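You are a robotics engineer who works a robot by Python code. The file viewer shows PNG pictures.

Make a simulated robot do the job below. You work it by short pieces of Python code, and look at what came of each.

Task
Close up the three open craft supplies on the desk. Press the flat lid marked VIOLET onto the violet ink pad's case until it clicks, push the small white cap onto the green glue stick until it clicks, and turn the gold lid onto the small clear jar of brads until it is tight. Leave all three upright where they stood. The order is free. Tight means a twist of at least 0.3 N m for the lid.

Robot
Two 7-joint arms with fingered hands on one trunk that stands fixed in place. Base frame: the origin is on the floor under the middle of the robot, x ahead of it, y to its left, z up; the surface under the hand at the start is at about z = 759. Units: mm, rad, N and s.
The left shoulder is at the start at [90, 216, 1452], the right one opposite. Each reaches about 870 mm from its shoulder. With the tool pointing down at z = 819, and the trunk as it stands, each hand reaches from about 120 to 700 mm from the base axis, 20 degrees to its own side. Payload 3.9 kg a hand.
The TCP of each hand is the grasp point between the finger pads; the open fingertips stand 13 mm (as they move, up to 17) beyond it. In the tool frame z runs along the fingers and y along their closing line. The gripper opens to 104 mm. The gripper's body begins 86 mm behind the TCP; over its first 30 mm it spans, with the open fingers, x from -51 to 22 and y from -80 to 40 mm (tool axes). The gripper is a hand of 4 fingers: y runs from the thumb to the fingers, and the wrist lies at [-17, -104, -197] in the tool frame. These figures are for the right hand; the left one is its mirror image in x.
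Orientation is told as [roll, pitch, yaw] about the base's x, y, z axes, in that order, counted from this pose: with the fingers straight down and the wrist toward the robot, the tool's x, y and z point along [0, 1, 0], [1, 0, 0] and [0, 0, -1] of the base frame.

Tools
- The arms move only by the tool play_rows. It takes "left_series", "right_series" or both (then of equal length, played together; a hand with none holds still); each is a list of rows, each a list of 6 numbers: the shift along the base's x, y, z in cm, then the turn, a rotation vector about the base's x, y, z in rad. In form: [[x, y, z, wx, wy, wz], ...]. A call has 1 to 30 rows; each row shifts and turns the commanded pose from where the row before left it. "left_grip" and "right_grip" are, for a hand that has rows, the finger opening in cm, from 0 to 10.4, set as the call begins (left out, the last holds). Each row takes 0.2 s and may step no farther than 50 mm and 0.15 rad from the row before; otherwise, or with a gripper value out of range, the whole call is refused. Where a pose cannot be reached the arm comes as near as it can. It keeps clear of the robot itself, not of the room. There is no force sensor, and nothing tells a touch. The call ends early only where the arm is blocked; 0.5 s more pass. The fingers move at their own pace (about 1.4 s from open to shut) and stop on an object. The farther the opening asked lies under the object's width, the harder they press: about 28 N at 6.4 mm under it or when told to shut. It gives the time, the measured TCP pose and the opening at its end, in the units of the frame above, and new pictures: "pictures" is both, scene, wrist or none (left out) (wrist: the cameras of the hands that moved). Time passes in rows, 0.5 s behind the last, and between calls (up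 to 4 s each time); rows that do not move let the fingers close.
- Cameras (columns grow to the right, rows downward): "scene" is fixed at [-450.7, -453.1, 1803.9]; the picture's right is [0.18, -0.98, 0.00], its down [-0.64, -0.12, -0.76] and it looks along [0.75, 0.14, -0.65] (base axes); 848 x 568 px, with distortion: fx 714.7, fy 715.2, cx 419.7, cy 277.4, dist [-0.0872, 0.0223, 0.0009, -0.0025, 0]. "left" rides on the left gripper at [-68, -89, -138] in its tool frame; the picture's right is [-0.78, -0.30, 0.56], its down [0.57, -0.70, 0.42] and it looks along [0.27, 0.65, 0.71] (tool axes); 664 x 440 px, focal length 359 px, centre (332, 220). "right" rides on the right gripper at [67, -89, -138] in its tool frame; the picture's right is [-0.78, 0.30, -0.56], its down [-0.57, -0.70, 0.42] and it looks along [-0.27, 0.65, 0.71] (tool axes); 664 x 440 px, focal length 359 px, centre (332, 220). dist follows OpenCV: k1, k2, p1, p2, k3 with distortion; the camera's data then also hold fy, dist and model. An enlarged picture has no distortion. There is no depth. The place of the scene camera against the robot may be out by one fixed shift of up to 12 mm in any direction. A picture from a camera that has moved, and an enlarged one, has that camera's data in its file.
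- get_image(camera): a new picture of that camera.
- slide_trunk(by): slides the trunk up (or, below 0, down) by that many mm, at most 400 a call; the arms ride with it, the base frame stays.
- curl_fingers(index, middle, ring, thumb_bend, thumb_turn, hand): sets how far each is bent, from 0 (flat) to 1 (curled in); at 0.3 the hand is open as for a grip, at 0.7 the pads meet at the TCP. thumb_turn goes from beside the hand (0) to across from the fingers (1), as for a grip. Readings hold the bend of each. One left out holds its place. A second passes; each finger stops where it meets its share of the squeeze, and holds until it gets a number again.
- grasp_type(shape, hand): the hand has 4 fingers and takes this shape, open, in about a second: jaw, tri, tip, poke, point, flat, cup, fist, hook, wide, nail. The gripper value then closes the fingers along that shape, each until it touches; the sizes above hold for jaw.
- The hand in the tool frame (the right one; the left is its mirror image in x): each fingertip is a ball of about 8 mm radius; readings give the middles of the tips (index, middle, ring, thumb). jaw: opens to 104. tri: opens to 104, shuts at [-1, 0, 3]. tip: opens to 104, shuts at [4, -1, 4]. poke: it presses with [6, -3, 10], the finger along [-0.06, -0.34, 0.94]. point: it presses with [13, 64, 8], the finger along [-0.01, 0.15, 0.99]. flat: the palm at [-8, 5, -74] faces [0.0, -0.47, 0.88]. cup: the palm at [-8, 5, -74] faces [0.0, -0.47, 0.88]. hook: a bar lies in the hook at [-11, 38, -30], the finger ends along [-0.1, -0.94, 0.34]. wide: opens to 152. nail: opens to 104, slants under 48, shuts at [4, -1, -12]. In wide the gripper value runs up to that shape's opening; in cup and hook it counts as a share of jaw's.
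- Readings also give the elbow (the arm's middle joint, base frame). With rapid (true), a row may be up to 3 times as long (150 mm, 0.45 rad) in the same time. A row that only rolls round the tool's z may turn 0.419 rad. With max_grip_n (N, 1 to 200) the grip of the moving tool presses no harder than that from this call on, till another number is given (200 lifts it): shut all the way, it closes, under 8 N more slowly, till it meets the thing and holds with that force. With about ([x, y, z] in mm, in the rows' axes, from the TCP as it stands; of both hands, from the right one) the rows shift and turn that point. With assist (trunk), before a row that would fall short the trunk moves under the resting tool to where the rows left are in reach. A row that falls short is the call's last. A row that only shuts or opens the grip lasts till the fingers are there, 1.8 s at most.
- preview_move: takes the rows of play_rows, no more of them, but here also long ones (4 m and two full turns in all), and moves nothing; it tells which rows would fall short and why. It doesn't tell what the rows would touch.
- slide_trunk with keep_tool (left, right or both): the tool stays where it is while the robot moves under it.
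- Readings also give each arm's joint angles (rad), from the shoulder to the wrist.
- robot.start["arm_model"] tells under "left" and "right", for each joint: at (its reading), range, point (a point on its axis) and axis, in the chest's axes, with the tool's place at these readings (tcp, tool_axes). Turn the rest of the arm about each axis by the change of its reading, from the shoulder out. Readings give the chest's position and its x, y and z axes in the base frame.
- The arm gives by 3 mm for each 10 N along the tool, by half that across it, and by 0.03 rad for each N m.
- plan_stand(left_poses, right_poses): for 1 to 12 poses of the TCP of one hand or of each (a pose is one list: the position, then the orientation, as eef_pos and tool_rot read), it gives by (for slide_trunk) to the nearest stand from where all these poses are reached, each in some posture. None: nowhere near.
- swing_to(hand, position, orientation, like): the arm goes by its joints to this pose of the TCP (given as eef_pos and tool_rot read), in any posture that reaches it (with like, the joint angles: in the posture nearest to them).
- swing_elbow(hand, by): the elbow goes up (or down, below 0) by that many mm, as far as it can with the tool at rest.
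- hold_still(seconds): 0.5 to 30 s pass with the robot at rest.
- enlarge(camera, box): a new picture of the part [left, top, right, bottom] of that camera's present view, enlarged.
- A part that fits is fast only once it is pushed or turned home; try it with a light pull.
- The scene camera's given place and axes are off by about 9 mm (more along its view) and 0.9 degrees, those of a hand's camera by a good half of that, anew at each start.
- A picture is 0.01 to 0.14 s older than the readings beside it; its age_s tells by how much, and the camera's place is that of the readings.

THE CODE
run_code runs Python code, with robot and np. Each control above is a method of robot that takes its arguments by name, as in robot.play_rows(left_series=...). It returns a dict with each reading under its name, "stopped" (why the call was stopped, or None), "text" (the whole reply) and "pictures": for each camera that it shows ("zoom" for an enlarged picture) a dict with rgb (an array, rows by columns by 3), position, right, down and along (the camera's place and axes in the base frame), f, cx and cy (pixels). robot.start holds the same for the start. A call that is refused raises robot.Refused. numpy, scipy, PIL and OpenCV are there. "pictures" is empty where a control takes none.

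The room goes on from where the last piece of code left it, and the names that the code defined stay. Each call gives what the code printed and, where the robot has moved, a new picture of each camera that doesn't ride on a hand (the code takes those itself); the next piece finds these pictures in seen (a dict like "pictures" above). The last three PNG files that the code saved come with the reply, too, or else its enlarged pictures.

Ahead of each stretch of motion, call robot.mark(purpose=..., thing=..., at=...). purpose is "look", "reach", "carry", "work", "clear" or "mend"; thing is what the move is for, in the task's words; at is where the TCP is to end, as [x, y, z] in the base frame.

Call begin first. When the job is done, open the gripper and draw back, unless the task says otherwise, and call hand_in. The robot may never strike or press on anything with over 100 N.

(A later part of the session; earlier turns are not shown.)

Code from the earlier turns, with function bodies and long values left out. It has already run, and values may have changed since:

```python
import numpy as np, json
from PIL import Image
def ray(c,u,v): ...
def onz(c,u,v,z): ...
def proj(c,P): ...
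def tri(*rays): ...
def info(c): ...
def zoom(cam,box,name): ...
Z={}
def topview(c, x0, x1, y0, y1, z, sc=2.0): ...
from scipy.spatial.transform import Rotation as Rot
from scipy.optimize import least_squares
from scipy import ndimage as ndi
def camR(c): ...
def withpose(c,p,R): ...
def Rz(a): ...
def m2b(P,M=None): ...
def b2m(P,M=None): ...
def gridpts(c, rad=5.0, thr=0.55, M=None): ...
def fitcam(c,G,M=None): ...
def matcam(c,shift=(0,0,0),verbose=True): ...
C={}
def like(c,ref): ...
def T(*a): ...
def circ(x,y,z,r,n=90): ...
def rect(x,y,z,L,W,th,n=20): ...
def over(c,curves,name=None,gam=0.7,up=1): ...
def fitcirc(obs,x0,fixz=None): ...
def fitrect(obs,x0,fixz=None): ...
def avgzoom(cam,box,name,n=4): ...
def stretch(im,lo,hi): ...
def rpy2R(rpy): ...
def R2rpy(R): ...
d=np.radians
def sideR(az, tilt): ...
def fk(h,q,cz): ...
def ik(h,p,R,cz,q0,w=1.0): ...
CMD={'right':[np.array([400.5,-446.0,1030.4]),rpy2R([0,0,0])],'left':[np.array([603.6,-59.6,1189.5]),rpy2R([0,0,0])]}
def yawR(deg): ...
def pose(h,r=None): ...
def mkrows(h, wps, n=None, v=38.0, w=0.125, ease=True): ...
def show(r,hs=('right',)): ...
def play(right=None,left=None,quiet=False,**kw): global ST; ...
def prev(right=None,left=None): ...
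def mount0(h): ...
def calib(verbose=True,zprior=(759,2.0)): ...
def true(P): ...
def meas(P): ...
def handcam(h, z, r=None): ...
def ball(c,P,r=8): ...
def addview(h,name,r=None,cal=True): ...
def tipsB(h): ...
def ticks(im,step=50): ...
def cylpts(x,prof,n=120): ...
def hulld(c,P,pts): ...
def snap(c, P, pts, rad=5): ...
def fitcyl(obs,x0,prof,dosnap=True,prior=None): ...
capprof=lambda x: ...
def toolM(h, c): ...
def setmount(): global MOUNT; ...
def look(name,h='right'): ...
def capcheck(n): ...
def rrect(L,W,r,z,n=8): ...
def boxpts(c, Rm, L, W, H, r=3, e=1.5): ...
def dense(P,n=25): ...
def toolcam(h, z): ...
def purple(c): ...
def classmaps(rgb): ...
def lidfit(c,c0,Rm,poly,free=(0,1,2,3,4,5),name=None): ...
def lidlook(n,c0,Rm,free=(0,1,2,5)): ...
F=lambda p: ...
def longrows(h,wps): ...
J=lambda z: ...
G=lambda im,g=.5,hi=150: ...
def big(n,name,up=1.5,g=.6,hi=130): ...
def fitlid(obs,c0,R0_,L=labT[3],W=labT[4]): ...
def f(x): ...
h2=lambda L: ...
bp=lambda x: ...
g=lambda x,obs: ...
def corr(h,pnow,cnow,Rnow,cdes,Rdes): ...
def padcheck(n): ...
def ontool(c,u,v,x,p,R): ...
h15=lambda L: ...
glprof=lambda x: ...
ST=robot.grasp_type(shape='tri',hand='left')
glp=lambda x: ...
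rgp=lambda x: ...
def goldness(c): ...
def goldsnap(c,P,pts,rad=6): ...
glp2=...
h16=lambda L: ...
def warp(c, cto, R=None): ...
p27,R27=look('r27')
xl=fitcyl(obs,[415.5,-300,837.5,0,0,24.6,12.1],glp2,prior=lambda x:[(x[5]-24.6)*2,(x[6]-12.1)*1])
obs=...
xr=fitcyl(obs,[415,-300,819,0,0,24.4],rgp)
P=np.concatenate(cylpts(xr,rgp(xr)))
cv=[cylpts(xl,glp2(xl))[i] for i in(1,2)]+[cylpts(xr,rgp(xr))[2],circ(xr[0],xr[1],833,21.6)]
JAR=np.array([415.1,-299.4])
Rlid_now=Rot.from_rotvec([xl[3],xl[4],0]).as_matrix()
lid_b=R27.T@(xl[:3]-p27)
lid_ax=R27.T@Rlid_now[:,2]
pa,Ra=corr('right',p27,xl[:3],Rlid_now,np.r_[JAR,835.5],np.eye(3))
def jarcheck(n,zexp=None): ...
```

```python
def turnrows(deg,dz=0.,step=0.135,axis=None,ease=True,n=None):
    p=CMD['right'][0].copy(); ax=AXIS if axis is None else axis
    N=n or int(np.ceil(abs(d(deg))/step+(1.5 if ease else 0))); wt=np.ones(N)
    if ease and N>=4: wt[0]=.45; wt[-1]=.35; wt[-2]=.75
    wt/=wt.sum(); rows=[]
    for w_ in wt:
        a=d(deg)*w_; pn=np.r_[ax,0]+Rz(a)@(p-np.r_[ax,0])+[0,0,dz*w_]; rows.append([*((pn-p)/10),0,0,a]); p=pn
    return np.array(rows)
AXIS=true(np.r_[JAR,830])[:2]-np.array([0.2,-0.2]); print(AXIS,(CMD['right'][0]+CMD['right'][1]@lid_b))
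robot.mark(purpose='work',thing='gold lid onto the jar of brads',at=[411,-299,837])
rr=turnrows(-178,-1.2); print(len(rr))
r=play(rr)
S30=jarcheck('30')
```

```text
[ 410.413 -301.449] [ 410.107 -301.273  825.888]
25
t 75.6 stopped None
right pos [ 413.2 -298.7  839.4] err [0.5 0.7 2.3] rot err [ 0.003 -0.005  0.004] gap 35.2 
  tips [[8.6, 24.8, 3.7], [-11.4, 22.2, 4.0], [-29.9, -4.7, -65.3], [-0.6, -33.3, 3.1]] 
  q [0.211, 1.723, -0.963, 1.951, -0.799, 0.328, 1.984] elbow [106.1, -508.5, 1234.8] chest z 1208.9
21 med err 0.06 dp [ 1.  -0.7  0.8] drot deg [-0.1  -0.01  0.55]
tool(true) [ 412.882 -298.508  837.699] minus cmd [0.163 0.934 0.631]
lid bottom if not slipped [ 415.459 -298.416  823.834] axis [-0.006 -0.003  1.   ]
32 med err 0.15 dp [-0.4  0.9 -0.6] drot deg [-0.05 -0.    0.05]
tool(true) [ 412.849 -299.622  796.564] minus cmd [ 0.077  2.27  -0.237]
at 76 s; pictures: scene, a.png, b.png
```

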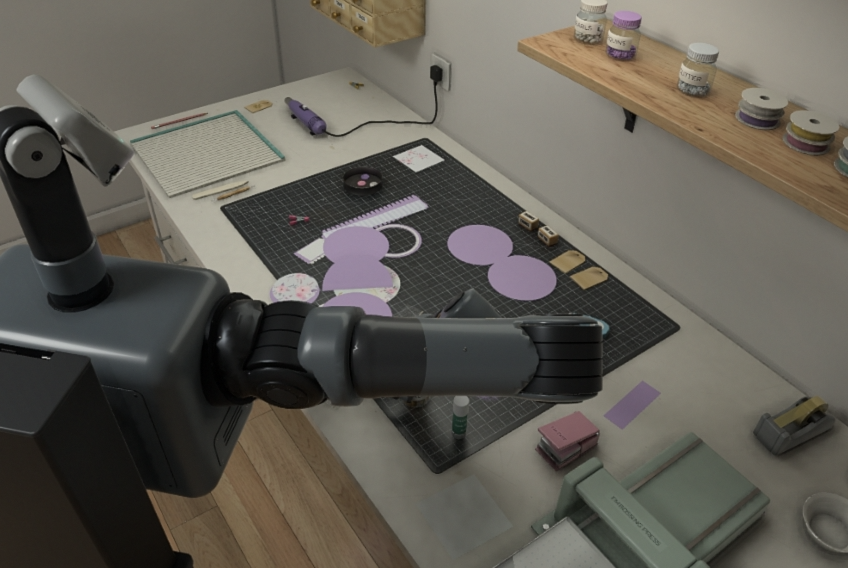

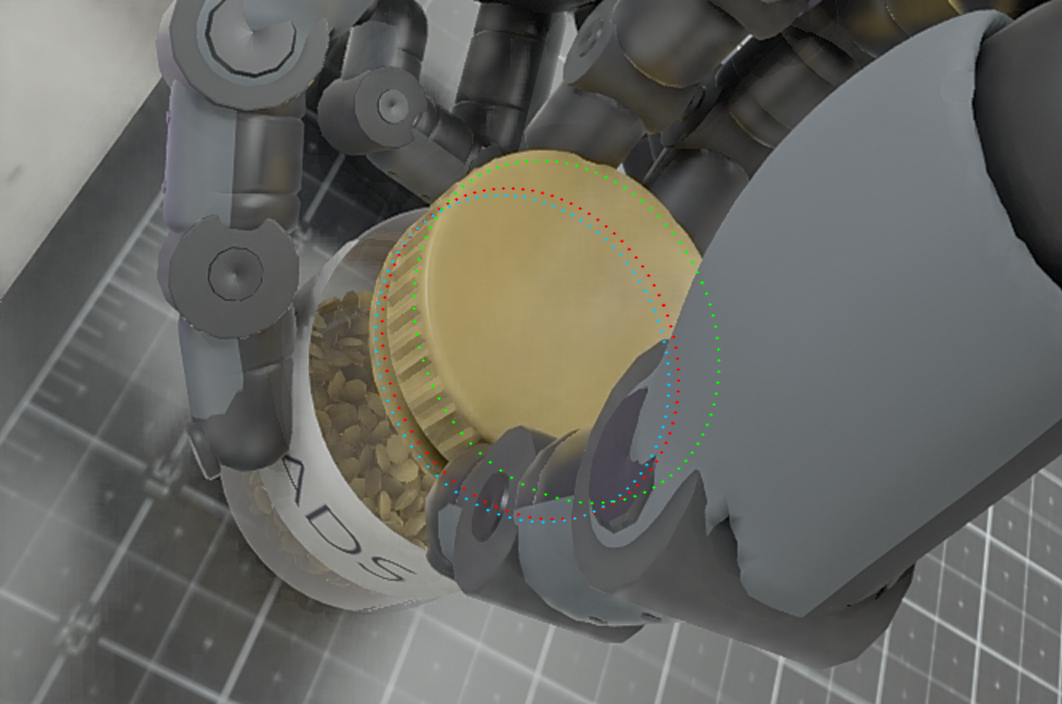

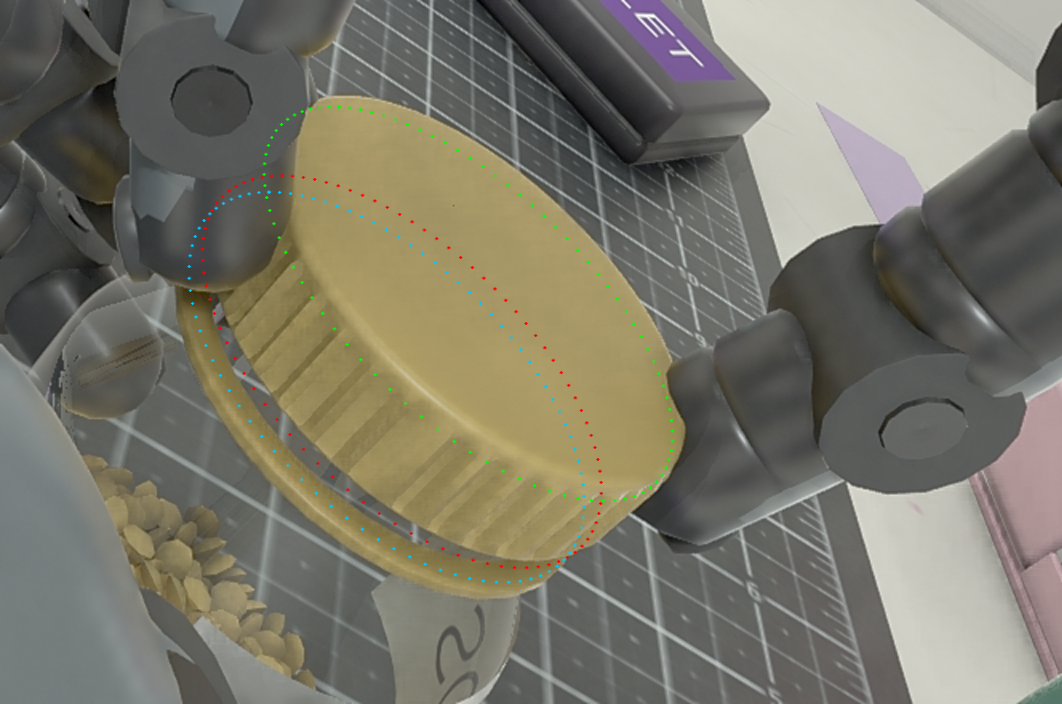

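```python
def lidz(n,z0):
    c=C['l%sy'%n]; res={}
    # lid: far top edge and near bottom edge; ring: near bottom edge
    cam=c['position'][:2]-JAR; a0=np.arctan2(cam[1],cam[0]); g=goldness(c)
    def edge(zc,r,angs,span,sign):
        out=[]
        for a in angs:
            zz=np.arange(zc-span,zc+span,.05); P=np.c_[np.full_like(zz,JAR[0]+r*np.cos(a0+a)),np.full_like(zz,JAR[1]+r*np.sin(a0+a)),zz]; uv=proj(c,P)
            pr=ndi.gaussian_filter1d(ndi.map_coordinates(g,[uv[:,1],uv[:,0]],order=1),2); out.append(zz[(sign*np.gradient(pr)).argmax()])
        return np.median(out)
    top=edge(z0+11.6,24.2,np.pi+np.linspace(-.5,.5,15),3,-1); ring=edge(819.6,24.5,np.linspace(-.5,.5,15),2,1)
    print(n,'far top edge z %.2f ring lower edge z %.2f diff %.2f'%(top,ring,top-ring)); return top-ring
for n,z0 in(('28',827.6),('29',827.6),('30',825.6)): lidz(n,z0)
Pc,Rc=CMD['right'][0].copy(),CMD['right'][1].copy()
ynow=44.; lidbT=true(np.r_[JAR,825.6])[2]
def regrip_rows(y_from,y_to,zgrip,up=10.):
    Pc,Rc=CMD['right'][0].copy(),CMD['right'][1].copy()
    Rv=yawR(y_from); lv=Rot.from_matrix(Rv@Rc.T).as_rotvec()
    pu=np.r_[AXIS,zgrip+up]; dp=(pu-Pc)/10
    rows=[[0]*6,[0,0,0.1,0,0,0],[*(dp*[.5,.5,0]),(dp[2]-.1)*.5,][:2]+[(dp[2]-.1)*.5,*(lv/2)],[dp[0]*.5,dp[1]*.5,(dp[2]-.1)*.5,*(lv/2)]]
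    tot=d(y_to-y_from); N=int(np.ceil(tot/0.3))+2; wt=np.ones(N); wt[0]=.45; wt[-1]=.4; wt[-2]=.8; wt/=wt.sum()
    rows+=[[0,0,0,0,0,tot*w_] for w_ in wt]
    e=-yawR(y_to)@np.array([-.5,-2.5,0])/10
    rows+=[[e[0]*.6,e[1]*.6,-up*.06,0,0,0],[e[0]*.4,e[1]*.4,-up*.04,0,0,0]]
    return np.array(rows,float)
rr=regrip_rows(44,222,lidbT+10+1.3); print(rr.round(2)); prev(rr)
```

```text
28 far top edge z 839.50 ring lower edge z 819.60 diff 19.90
29 far top edge z 839.35 ring lower edge z 819.30 diff 20.05
30 far top edge z 837.25 ring lower edge z 818.90 diff 18.35
[[ 0.    0.    0.    0.    0.    0.  ]
 [ 0.    0.    0.1   0.    0.    0.  ]
 [-0.12 -0.1   0.52 -0.02 -0.02 -0.  ]
 [-0.12 -0.1   0.52 -0.02 -0.02 -0.  ]
 [ 0.    0.    0.    0.    0.    0.12]
 [ 0.    0.    0.    0.    0.    0.27]
 [ 0.    0.    0.    0.    0.    0.27]
 [ 0.    0.    0.    0.    0.    0.27]
 [ 0.    0.    0.    0.    0.    0.27]
 [ 0.    0.    0.    0.    0.    0.27]
 [ 0.    0.    0.    0.    0.    0.27]
 [ 0.    0.    0.    0.    0.    0.27]
 [ 0.    0.    0.    0.    0.    0.27]
 [ 0.    0.    0.    0.    0.    0.27]
 [ 0.    0.    0.    0.    0.    0.27]
 [ 0.    0.    0.    0.    0.    0.21]
 [ 0.    0.    0.    0.    0.    0.11]
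 [-0.09 -0.12 -0.6   0.    0.    0.  ]
 [-0.06 -0.08 -0.4   0.    0.    0.  ]]
every row is in reach
right fingertips at the last pose, as now bent (base frame): [[397.0, -327.0, 832.0], [385.0, -311.0, 832.0], [392.0, -278.0, 901.0], [434.0, -281.0, 833.0]]
at 76 s; pictures: scene
```

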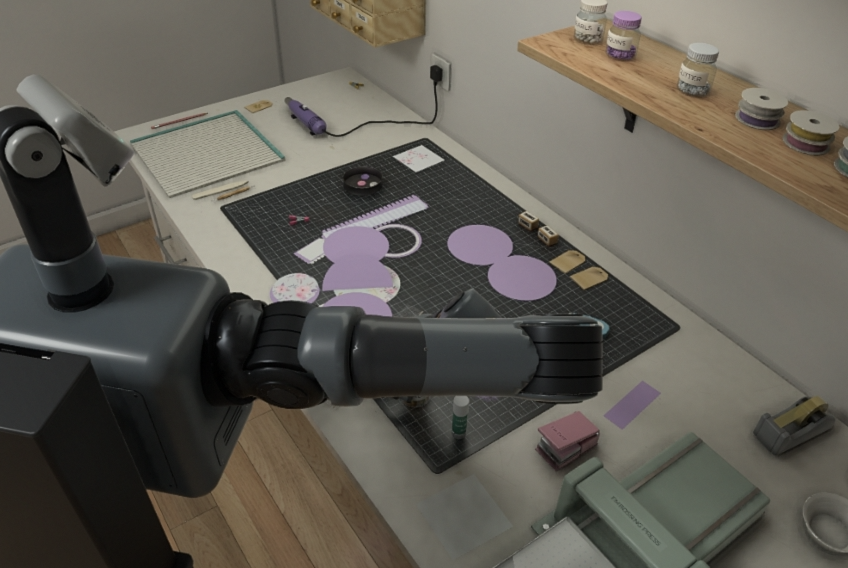

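```python
robot.mark(purpose='reach',thing='gold lid, for the next half turn',at=[409,-303,838])
r=play(rr,right_grip=6.2)
lid_b=np.array([-.5,-2.5,10.]); lid_ax=np.array([0,0,-1.])
S31=jarcheck('31',825.6); lidz('31',825.6)
```

```text
t 80.7 stopped None
right pos [ 409.8 -303.8  835.7] err [ 0.9 -0.3 -2.7] rot err [ 0.003 -0.002 -0.004] gap 63.2 
  tips [[10.3, 38.8, 4.2], [-10.8, 39.0, 4.1], [-29.7, -6.4, -54.5], [-0.2, -39.6, 2.8]] 
  q [0.908, 1.173, -1.257, 1.667, -1.791, 1.845, -0.026] elbow [256.2, -448.4, 1162.9] chest z 1209.4
36 med err 0.12 dp [-0.6  0.9  0.4] drot deg [ 0.02 -0.06 -0.05]
tool(true) [ 409.585 -303.943  835.439] minus cmd [ 0.696 -0.45  -2.93 ]
lid bottom if not slipped [ 415.631 -299.632  823.979] axis [-0.003 -0.002  1.   ]
33 med err 0.15 dp [-0.4  0.7 -0.6] drot deg [-0.05 -0.01  0.03]
tool(true) [ 413.261 -299.673  796.64 ] minus cmd [ 0.489  2.218 -0.161]
31 far top edge z 837.75 ring lower edge z 819.20 diff 18.55
at 81 s; pictures: scene, a.png, b.png
```

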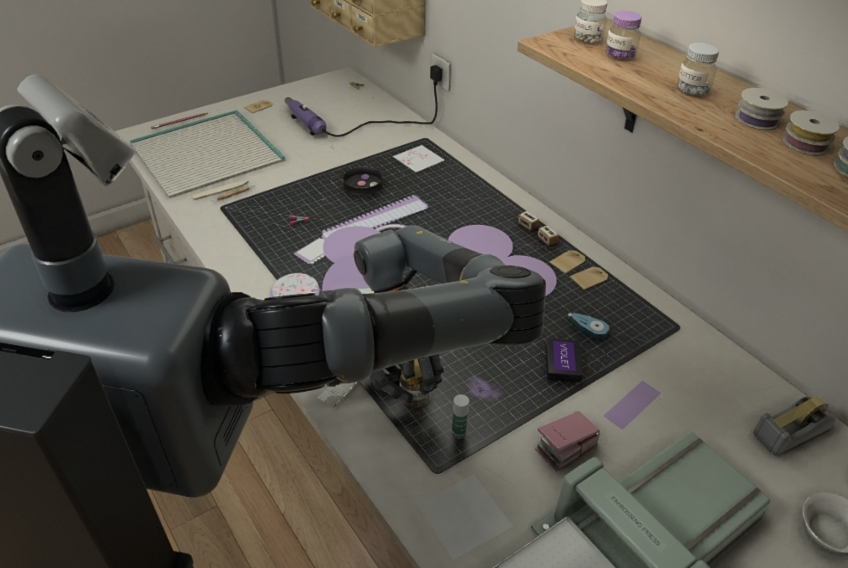

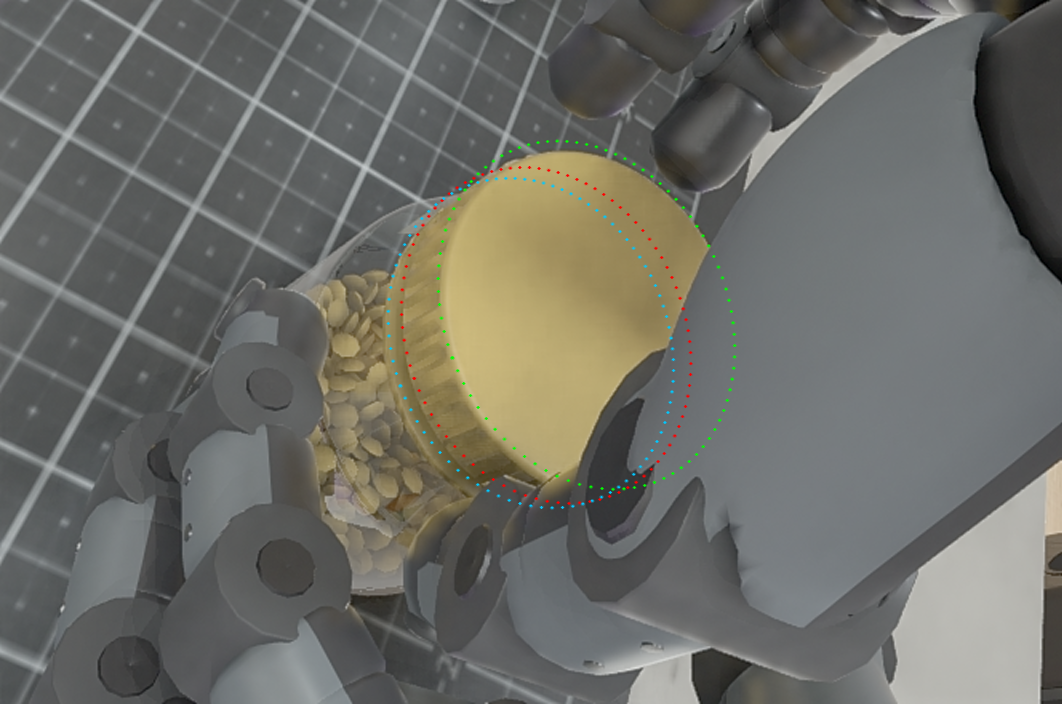

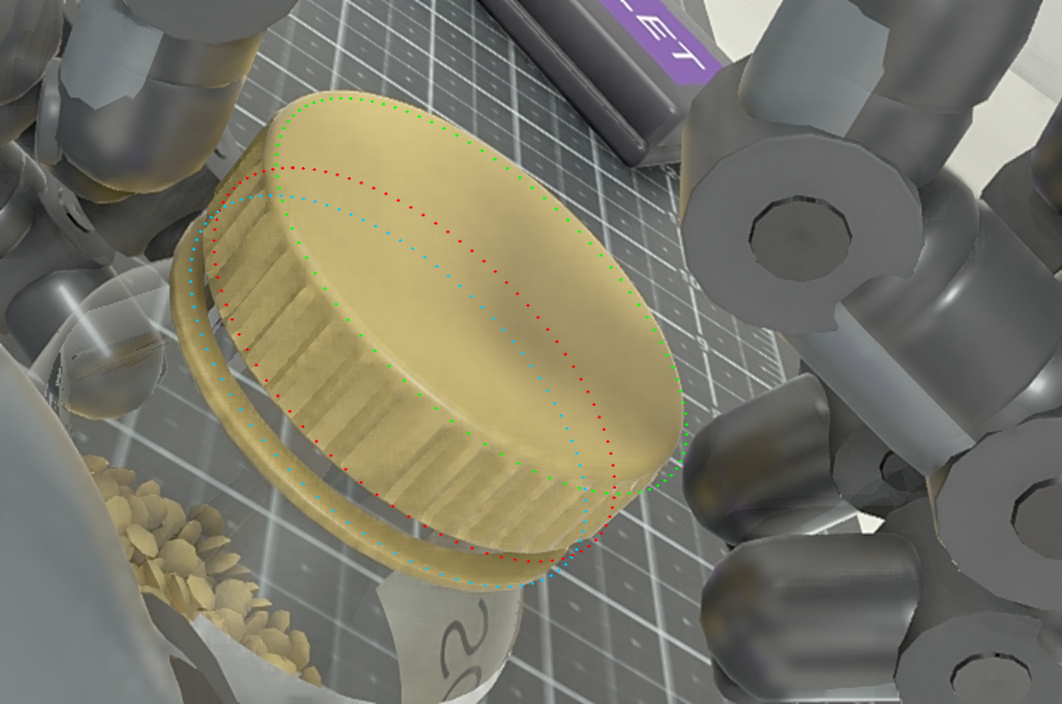

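```python
robot.mark(purpose='work',thing='gold lid onto the jar of brads',at=[412,-299,835])
r=play([[0,0.04,0.1,0,0,0],[0]*6,[0]*6,[0]*6],right_grip=0.0,max_grip_n=16)
r=play(turnrows(-178,-3.0))
lid_b=np.array([-.5,-2.5,9.])
S32=jarcheck('32',824.2); lidz('32',824)
```

```text
t 82.0 stopped None
right pos [ 409.1 -303.5  837.2] err [ 0.2 -0.4 -2.2] rot err [ 0.003 -0.002 -0.004] gap 41.5 
  tips [[8.6, 24.0, 5.0], [-10.9, 25.6, 3.6], [-29.7, -6.4, -54.5], [0.4, -37.3, 2.8]] 
  q [0.908, 1.175, -1.257, 1.669, -1.789, 1.847, -0.026] elbow [255.5, -452.2, 1160.8] chest z 1209.4
t 87.5 stopped None
right pos [ 408.5 -294.1  835.6] err [-3.4  5.7 -0.8] rot err [0.013 0.001 0.007] gap 27.0 
  tips [[8.2, 8.8, 0.7], [-10.8, 23.0, 4.0], [-29.6, -5.2, -64.5], [0.9, -23.4, 1.9]] 
  q [0.209, 1.735, -0.969, 1.988, -0.883, 0.272, 2.042] elbow [105.2, -509.2, 1237.3] chest z 1208.8
25 med err 0.08 dp [-0.3  0.2  0.5] drot deg [0.05 0.04 0.04]
tool(true) [ 408.906 -294.117  835.377] minus cmd [-2.972  5.635 -0.993]
lid bottom if not slipped [ 411.949 -293.849  824.881] axis [ 0.002 -0.014  1.   ]
31 med err 0.15 dp [0.9 1.1 1. ] drot deg [0.02 0.03 0.11]
tool(true) [ 415.045 -302.387  798.727] minus cmd [ 2.274 -0.496  1.926]
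32 far top edge z 833.70 ring lower edge z 820.25 diff 13.45
at 87 s; pictures: scene, a.png, b.png
```

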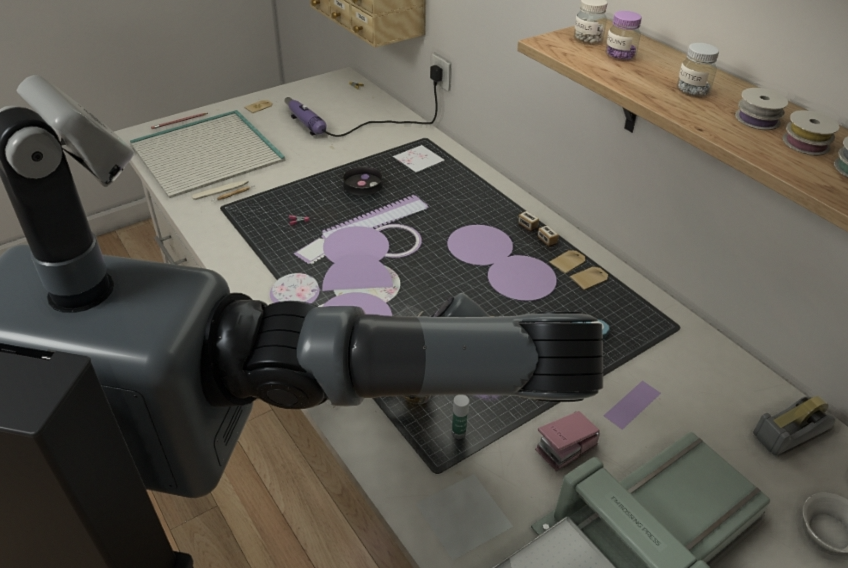

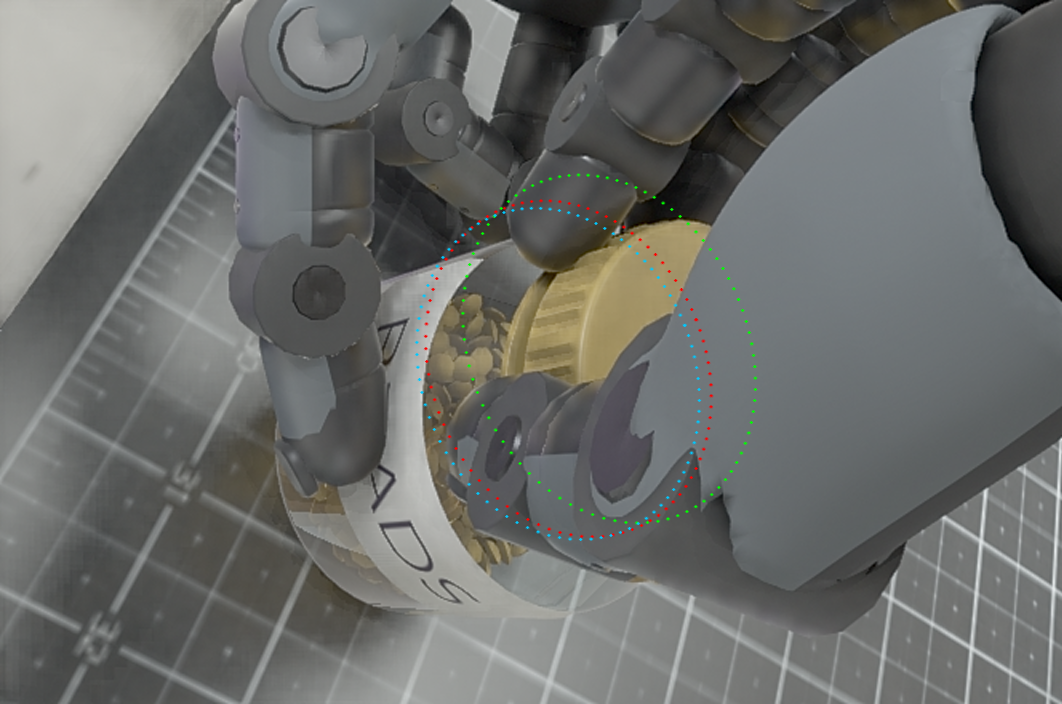

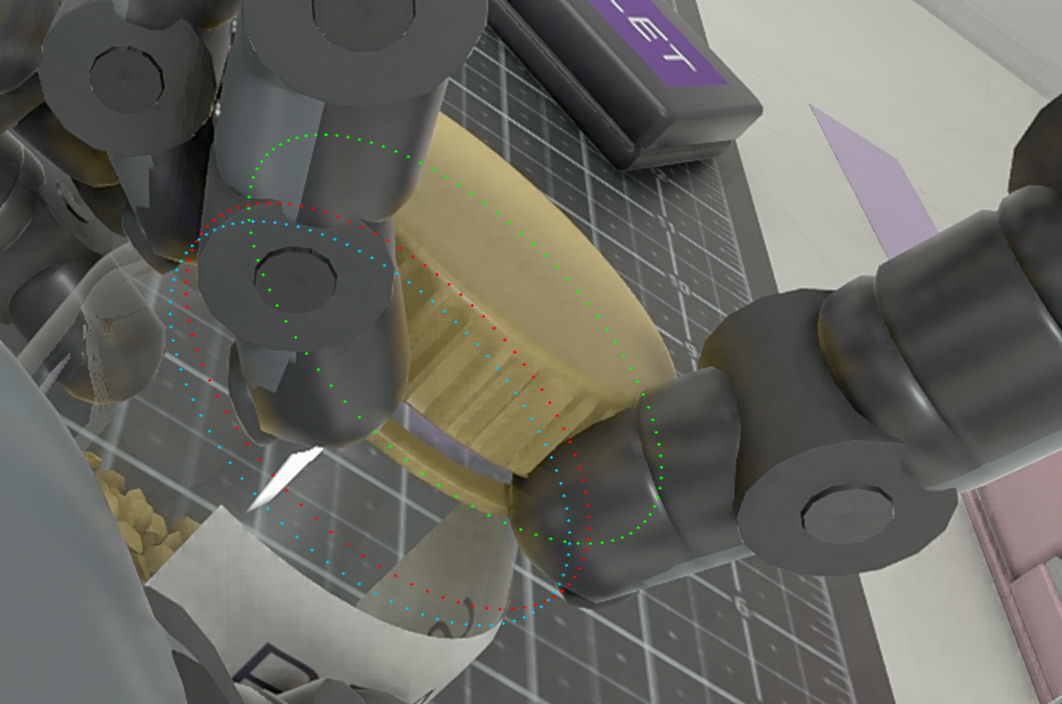

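```python
print(ST['text'])
Image.fromarray(np.vstack([G(Z['r32']['rgb'].astype(float),.7,200),G(Z['l32']['rgb'].astype(float),.7,200)])).save('c.png')
c=avgzoom('right',[230,220,420,420],'r32w'); C['r32w']=like(c,C['r32']); big('r32w','a',2,g=.6,hi=160)
c=avgzoom('left',[280,190,500,400],'l32w'); C['l32w']=like(c,C['l32']); big('l32w','b',2,g=.6,hi=160)
```

```text
time: 87.5
left_eef_pos: [414.1, -303.4, 799.8]
left_tool_rot: [-1.225, 0.01, -0.27]
left_finger_gap: 45.1
left_shape: tri
left_bend: [0.49, 0.5, 1.0, 0.57, 0.99]
left_fingertips: [[-9.7, 33.8, 4.2], [10.9, 33.4, 5.8], [30.1, -5.5, -64.6], [-1.4, -32.7, 1.5]]
left_joint angles: [0.733, 0.129, -1.297, 1.1, -2.587, -0.059, -1.56]
left_elbow: [276.9, 208.3, 996.5]
right_eef_pos: [408.5, -294.1, 835.6]
right_tool_rot: [0.01, -0.008, 0.775]
right_finger_gap: 27.0
right_shape: tri
right_bend: [0.71, 0.58, 1.0, 0.59, 1.0]
right_fingertips: [[8.2, 8.8, 0.7], [-10.8, 23.0, 4.0], [-29.6, -5.2, -64.5], [0.9, -23.4, 1.9]]
right_joint angles: [0.209, 1.735, -0.969, 1.988, -0.883, 0.272, 2.042]
right_elbow: [105.2, -509.2, 1237.3]
right joints allow a turn about the tool's z of: [0.0, -5.76]
trunk travel left (down, up): [-663.0, 277.0]
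chest position: [1.1, 1.2, 1208.8]
chest axes: [[1.0, 0.0, 0.0006], [0.0, 1.0, -0.0003], [-0.0006, 0.0003, 1.0]]
at 87 s; pictures: c.png, a.png, b.png
```

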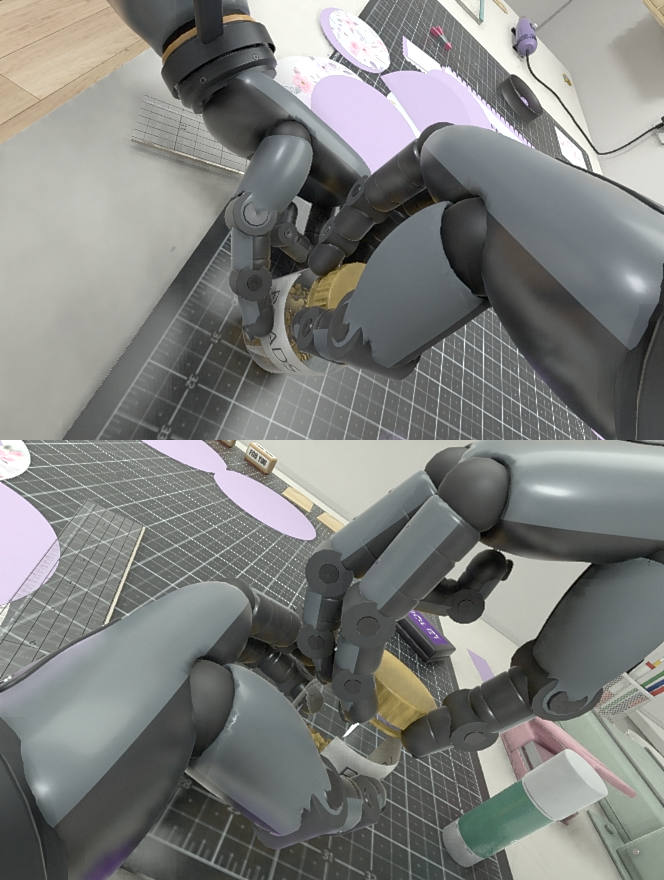

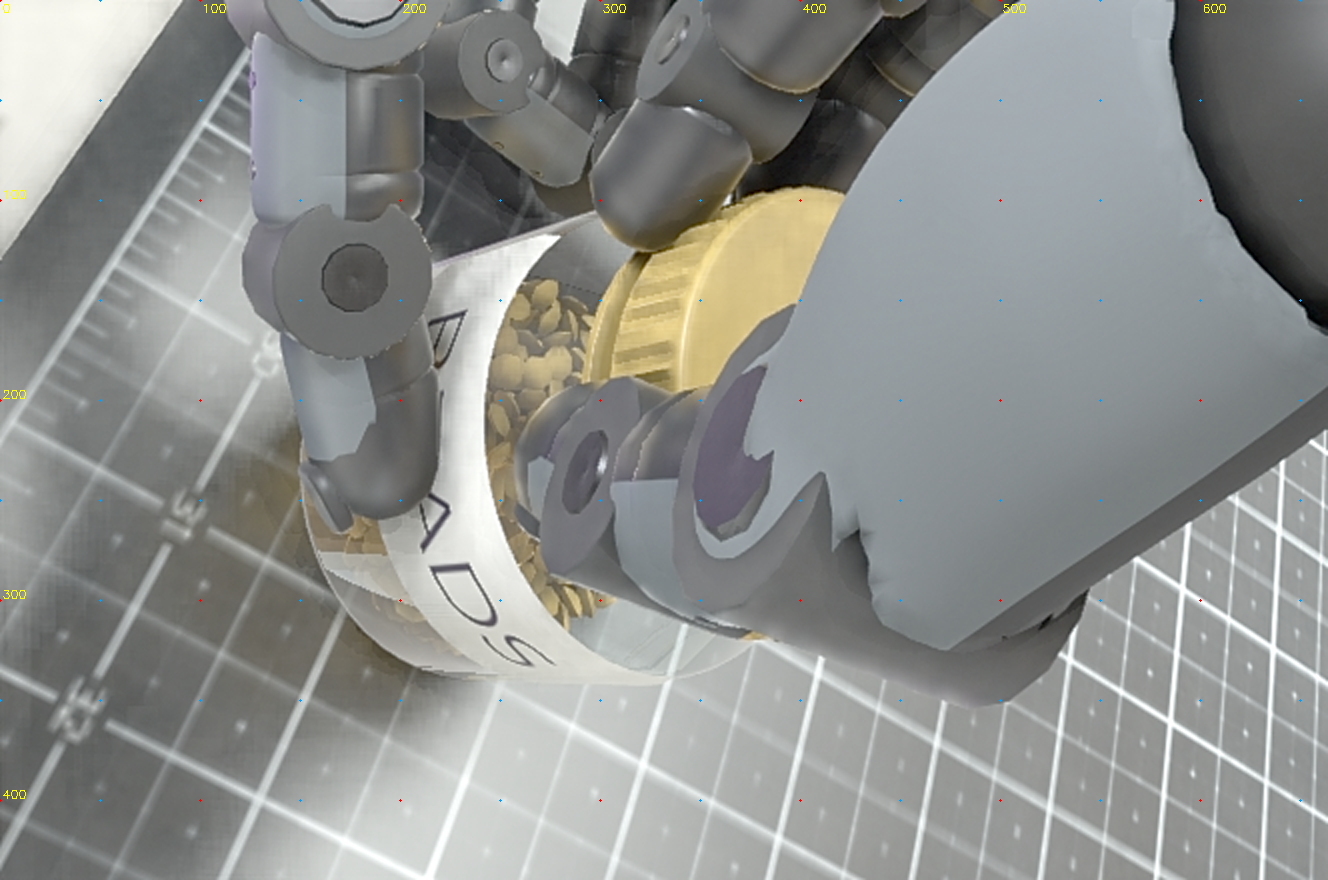

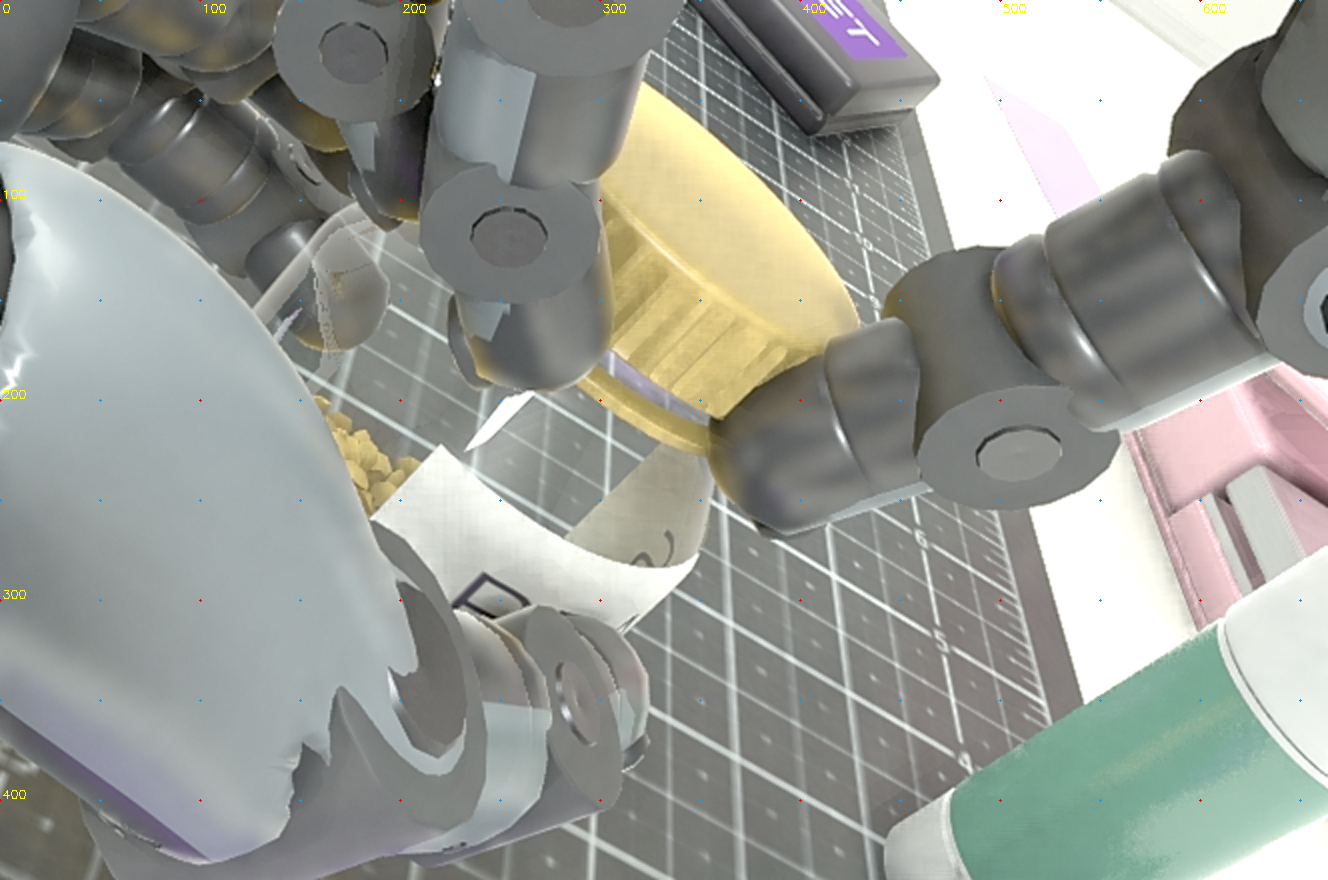

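```python
def curved(c,P,pts):
    uv=proj(c,P); dist=np.linalg.norm(P.mean(0)-c['position']); out=[]
    for q in np.array(pts,float):
        i=np.linalg.norm(uv[:-1]-q,axis=1).argmin(); t=uv[(i+1)]-uv[i-1 if i else -2]; t/=np.linalg.norm(t); out.append(np.cross(np.r_[t,0],np.r_[q-uv[i],0])[2]*dist/c['f'])
    return np.array(out)
def jarcirc(x,z_,r_,n=240): return circ(0,0,z_,r_,n)@Rot.from_rotvec([x[3],x[4],0]).as_matrix().T+x[:3]
def jarbody(x): return np.concatenate([jarcirc(x,z_,r_,90) for z_,r_ in[(0,24.5),(1.2,27.2),(4,28.4),(46,28.4)]])
def jarlid(x): return np.concatenate([jarcirc(x,x[5]+z_,r_,120) for z_,r_ in glp2([0,0,0,0,0,24.6,12.0])])
def fitjar(body,label,lid,ring,x0):
    def f(x):
        o=[hulld(C[n],jarbody(x),p) for n,p in body.items()]+[curved(C[n],jarcirc(x,46,28.4),p) for n,p in label.items()]+[hulld(C[n],jarlid(x),p) for n,p in lid.items()]
        o+=[hulld(C[n],np.concatenate([jarcirc(x,59.6,24.3,120),jarcirc(x,61.7,24.5,120)]),p) for n,p in ring.items()]
        return np.concatenate(o)
    s=least_squares(f,x0,x_scale=[1,1,1,.02,.02,1],loss='soft_l1',f_scale=.4); print(s.x,'tilt deg',np.degrees(s.x[3:5]),'\n',s.fun.round(1)); return s.x
xt=fitjar({'r32w':h2([(302,480),(330,580),(400,660),(470,678),(650,685),(440,260),(540,228)]),'l32w':h2([(265,295),(300,250),(697,565)])},
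 {'r32w':h2([(555,237),(500,330),(487,430),(510,550),(570,635),(650,675)]),'l32w':h2([(442,445),(500,500),(565,540),(650,567)])},
 {'r32w':h2([(810,186),(770,192),(735,205),(690,228),(612,350),(622,305)]),'l32w':h2([(645,85),(730,155),(800,230),(855,315),(615,350),(660,388),(710,418)])},
 {'r32w':h2([(587,350),(603,295),(632,260)]),'l32w':h2([(590,393),(650,432),(705,455)])},[415,-300,765,0.2,0.2,64])
cv=[jarcirc(xt,z_,r_,90) for z_,r_ in[(4,28.4),(46,28.4),(59.6,24.4),(xt[5],24.5),(xt[5]+11,24.6)]]
over(C['r32w'],cv,'a',up=1.6,gam=.6);over(C['l32w'],cv,'b',up=1.6,gam=.6)
print('lowest point',jarbody(xt)[jarbody(xt)[:,2].argmin()],'lid centre',jarcirc(xt,xt[5]+6,0.01).mean(0))
pl,Rl_=S32[2:]; Rj=Rot.from_rotvec([xt[3],xt[4],0]).as_matrix()
for t in np.array(ST['left_fingertips'])@Rl_.T+pl: v=Rj.T@(t-xt[:3]); print('left tip in jar frame r %.1f az %.0f z %.1f'%(np.hypot(*v[:2]),np.degrees(np.arctan2(v[1],v[0])),v[2]))
p_,R_=S32[:2]
for t in np.array(ST['right_fingertips'])@R_.T+p_: v=Rj.T@(t-xt[:3]); print('right tip in jar frame r %.1f az %.0f z %.1f'%(np.hypot(*v[:2]),np.degrees(np.arctan2(v[1],v[0])),v[2]))
```

```text
[ 418.43  -298.76   763.654    0.158    0.078   64.208] tilt deg [9.032 4.489] 
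 [-0.1 -0.1  0.5  0.4  1.3  0.8  0.7  0.2  0.4  1.6  0.3 -0.5 -0.8 -0.3 -0.2 -0.  -0.3  0.1 -0.   0.1  0.3  0.1 -0.1 -0.8 -0.1  0.1  0.1 -0.1 -0.2  0.1 -0.5
  0.   0.4  0.   0.3 -0.3  0.3  0.2  0.4]
lowest point [ 428.724 -320.574  759.364] lid centre [ 423.902 -309.77   832.777]
left tip in jar frame r 30.3 az -21 z 45.6
left tip in jar frame r 32.0 az -15 z 25.2
left tip in jar frame r 73.2 az 80 z 17.5
left tip in jar frame r 35.2 az 162 z 30.9
right tip in jar frame r 31.2 az 108 z 65.3
right tip in jar frame r 29.1 az 62 z 64.4
right tip in jar frame r 3.0 az 61 z 136.2
right tip in jar frame r 27.7 az 176 z 66.8
at 87 s; pictures: a.png, b.png
```

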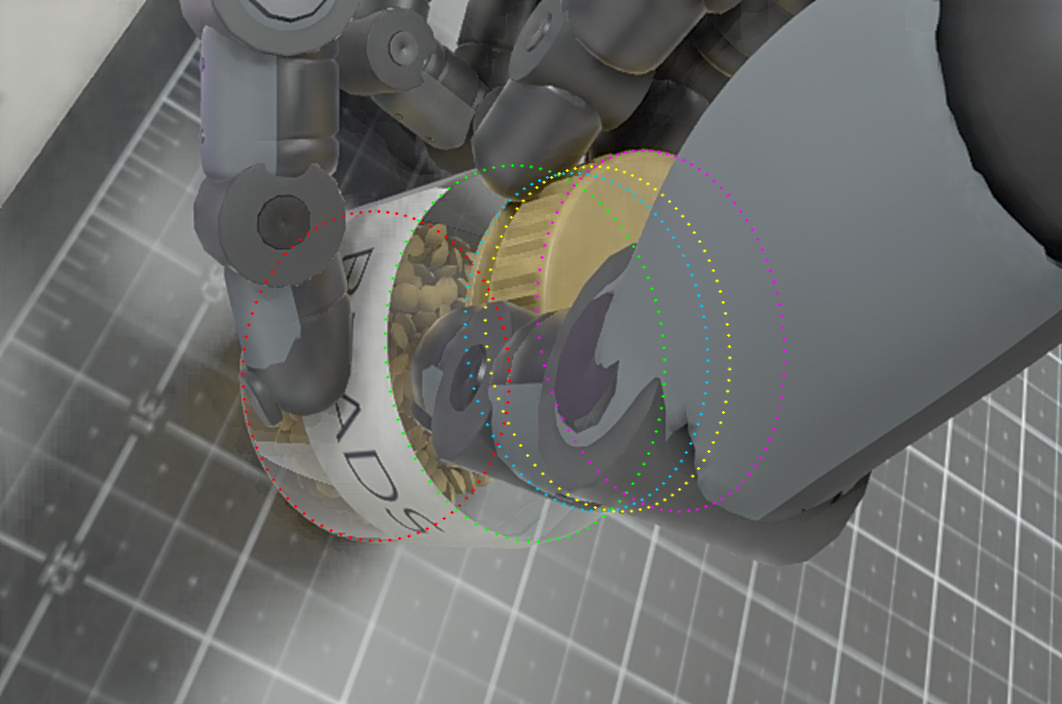

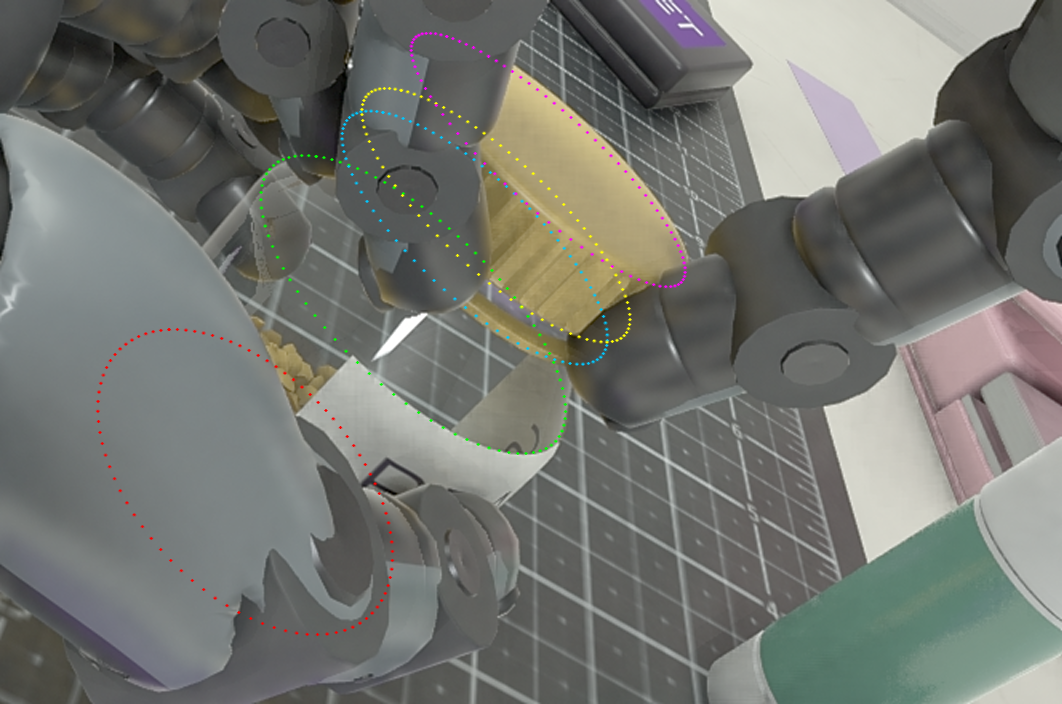

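```python
robot.mark(purpose='mend',thing='jar of brads, leaning in the left hand',at=(CMD['right'][0]+[0,0,16]).round().tolist())
r=play([[0]*6,[0]*6,[0]*6,[0,0,0.4,0,0,0],[0,0,0.8,0,0,0],[0,0,0.5,0,0,0]],right_grip=6.4)
p33,R33=look('r33'); pl33,Rl33=look('l33','left'); print(ST['left_fingertips'],ST['left_finger_gap'])
c=avgzoom('right',[210,220,400,420],'r33w'); C['r33w']=like(c,C['r33']); big('r33w','a',2,g=.6,hi=160)
c=avgzoom('left',[280,190,500,400],'l33w'); C['l33w']=like(c,C['l33']); big('l33w','b',2,g=.6,hi=160)
```

```text
t 90.3 stopped None
right pos [ 413.9 -300.9  851.2] err [ 2.  -1.1 -2.2] rot err [ 0.003 -0.006 -0.001] gap 62.5 
  tips [[10.3, 39.0, 4.3], [-10.7, 39.8, 4.5], [-29.6, -6.6, -53.3], [0.7, -40.5, 3.4]] 
  q [0.216, 1.785, -0.953, 2.012, -0.859, 0.278, 2.051] elbow [100.3, -509.1, 1249.2] chest z 1208.5
24 med err 0.1 dp [-0.1  0.9 -0.6] drot deg [-0.06 -0.02  0.15]
tool(true) [ 412.709 -300.226  850.537] minus cmd [ 0.831 -0.474 -2.833]
32 med err 0.11 dp [-0.6  2.   0.4] drot deg [0.09 0.02 0.13]
tool(true) [ 413.547 -300.206  798.139] minus cmd [0.775 1.686 1.338]
[[-11.0, 31.5, 4.3], [11.6, 29.9, 4.4], [30.1, -5.5, -64.6], [0.5, -35.2, 3.2]] 43.8
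at 90 s; pictures: scene, a.png, b.png
```

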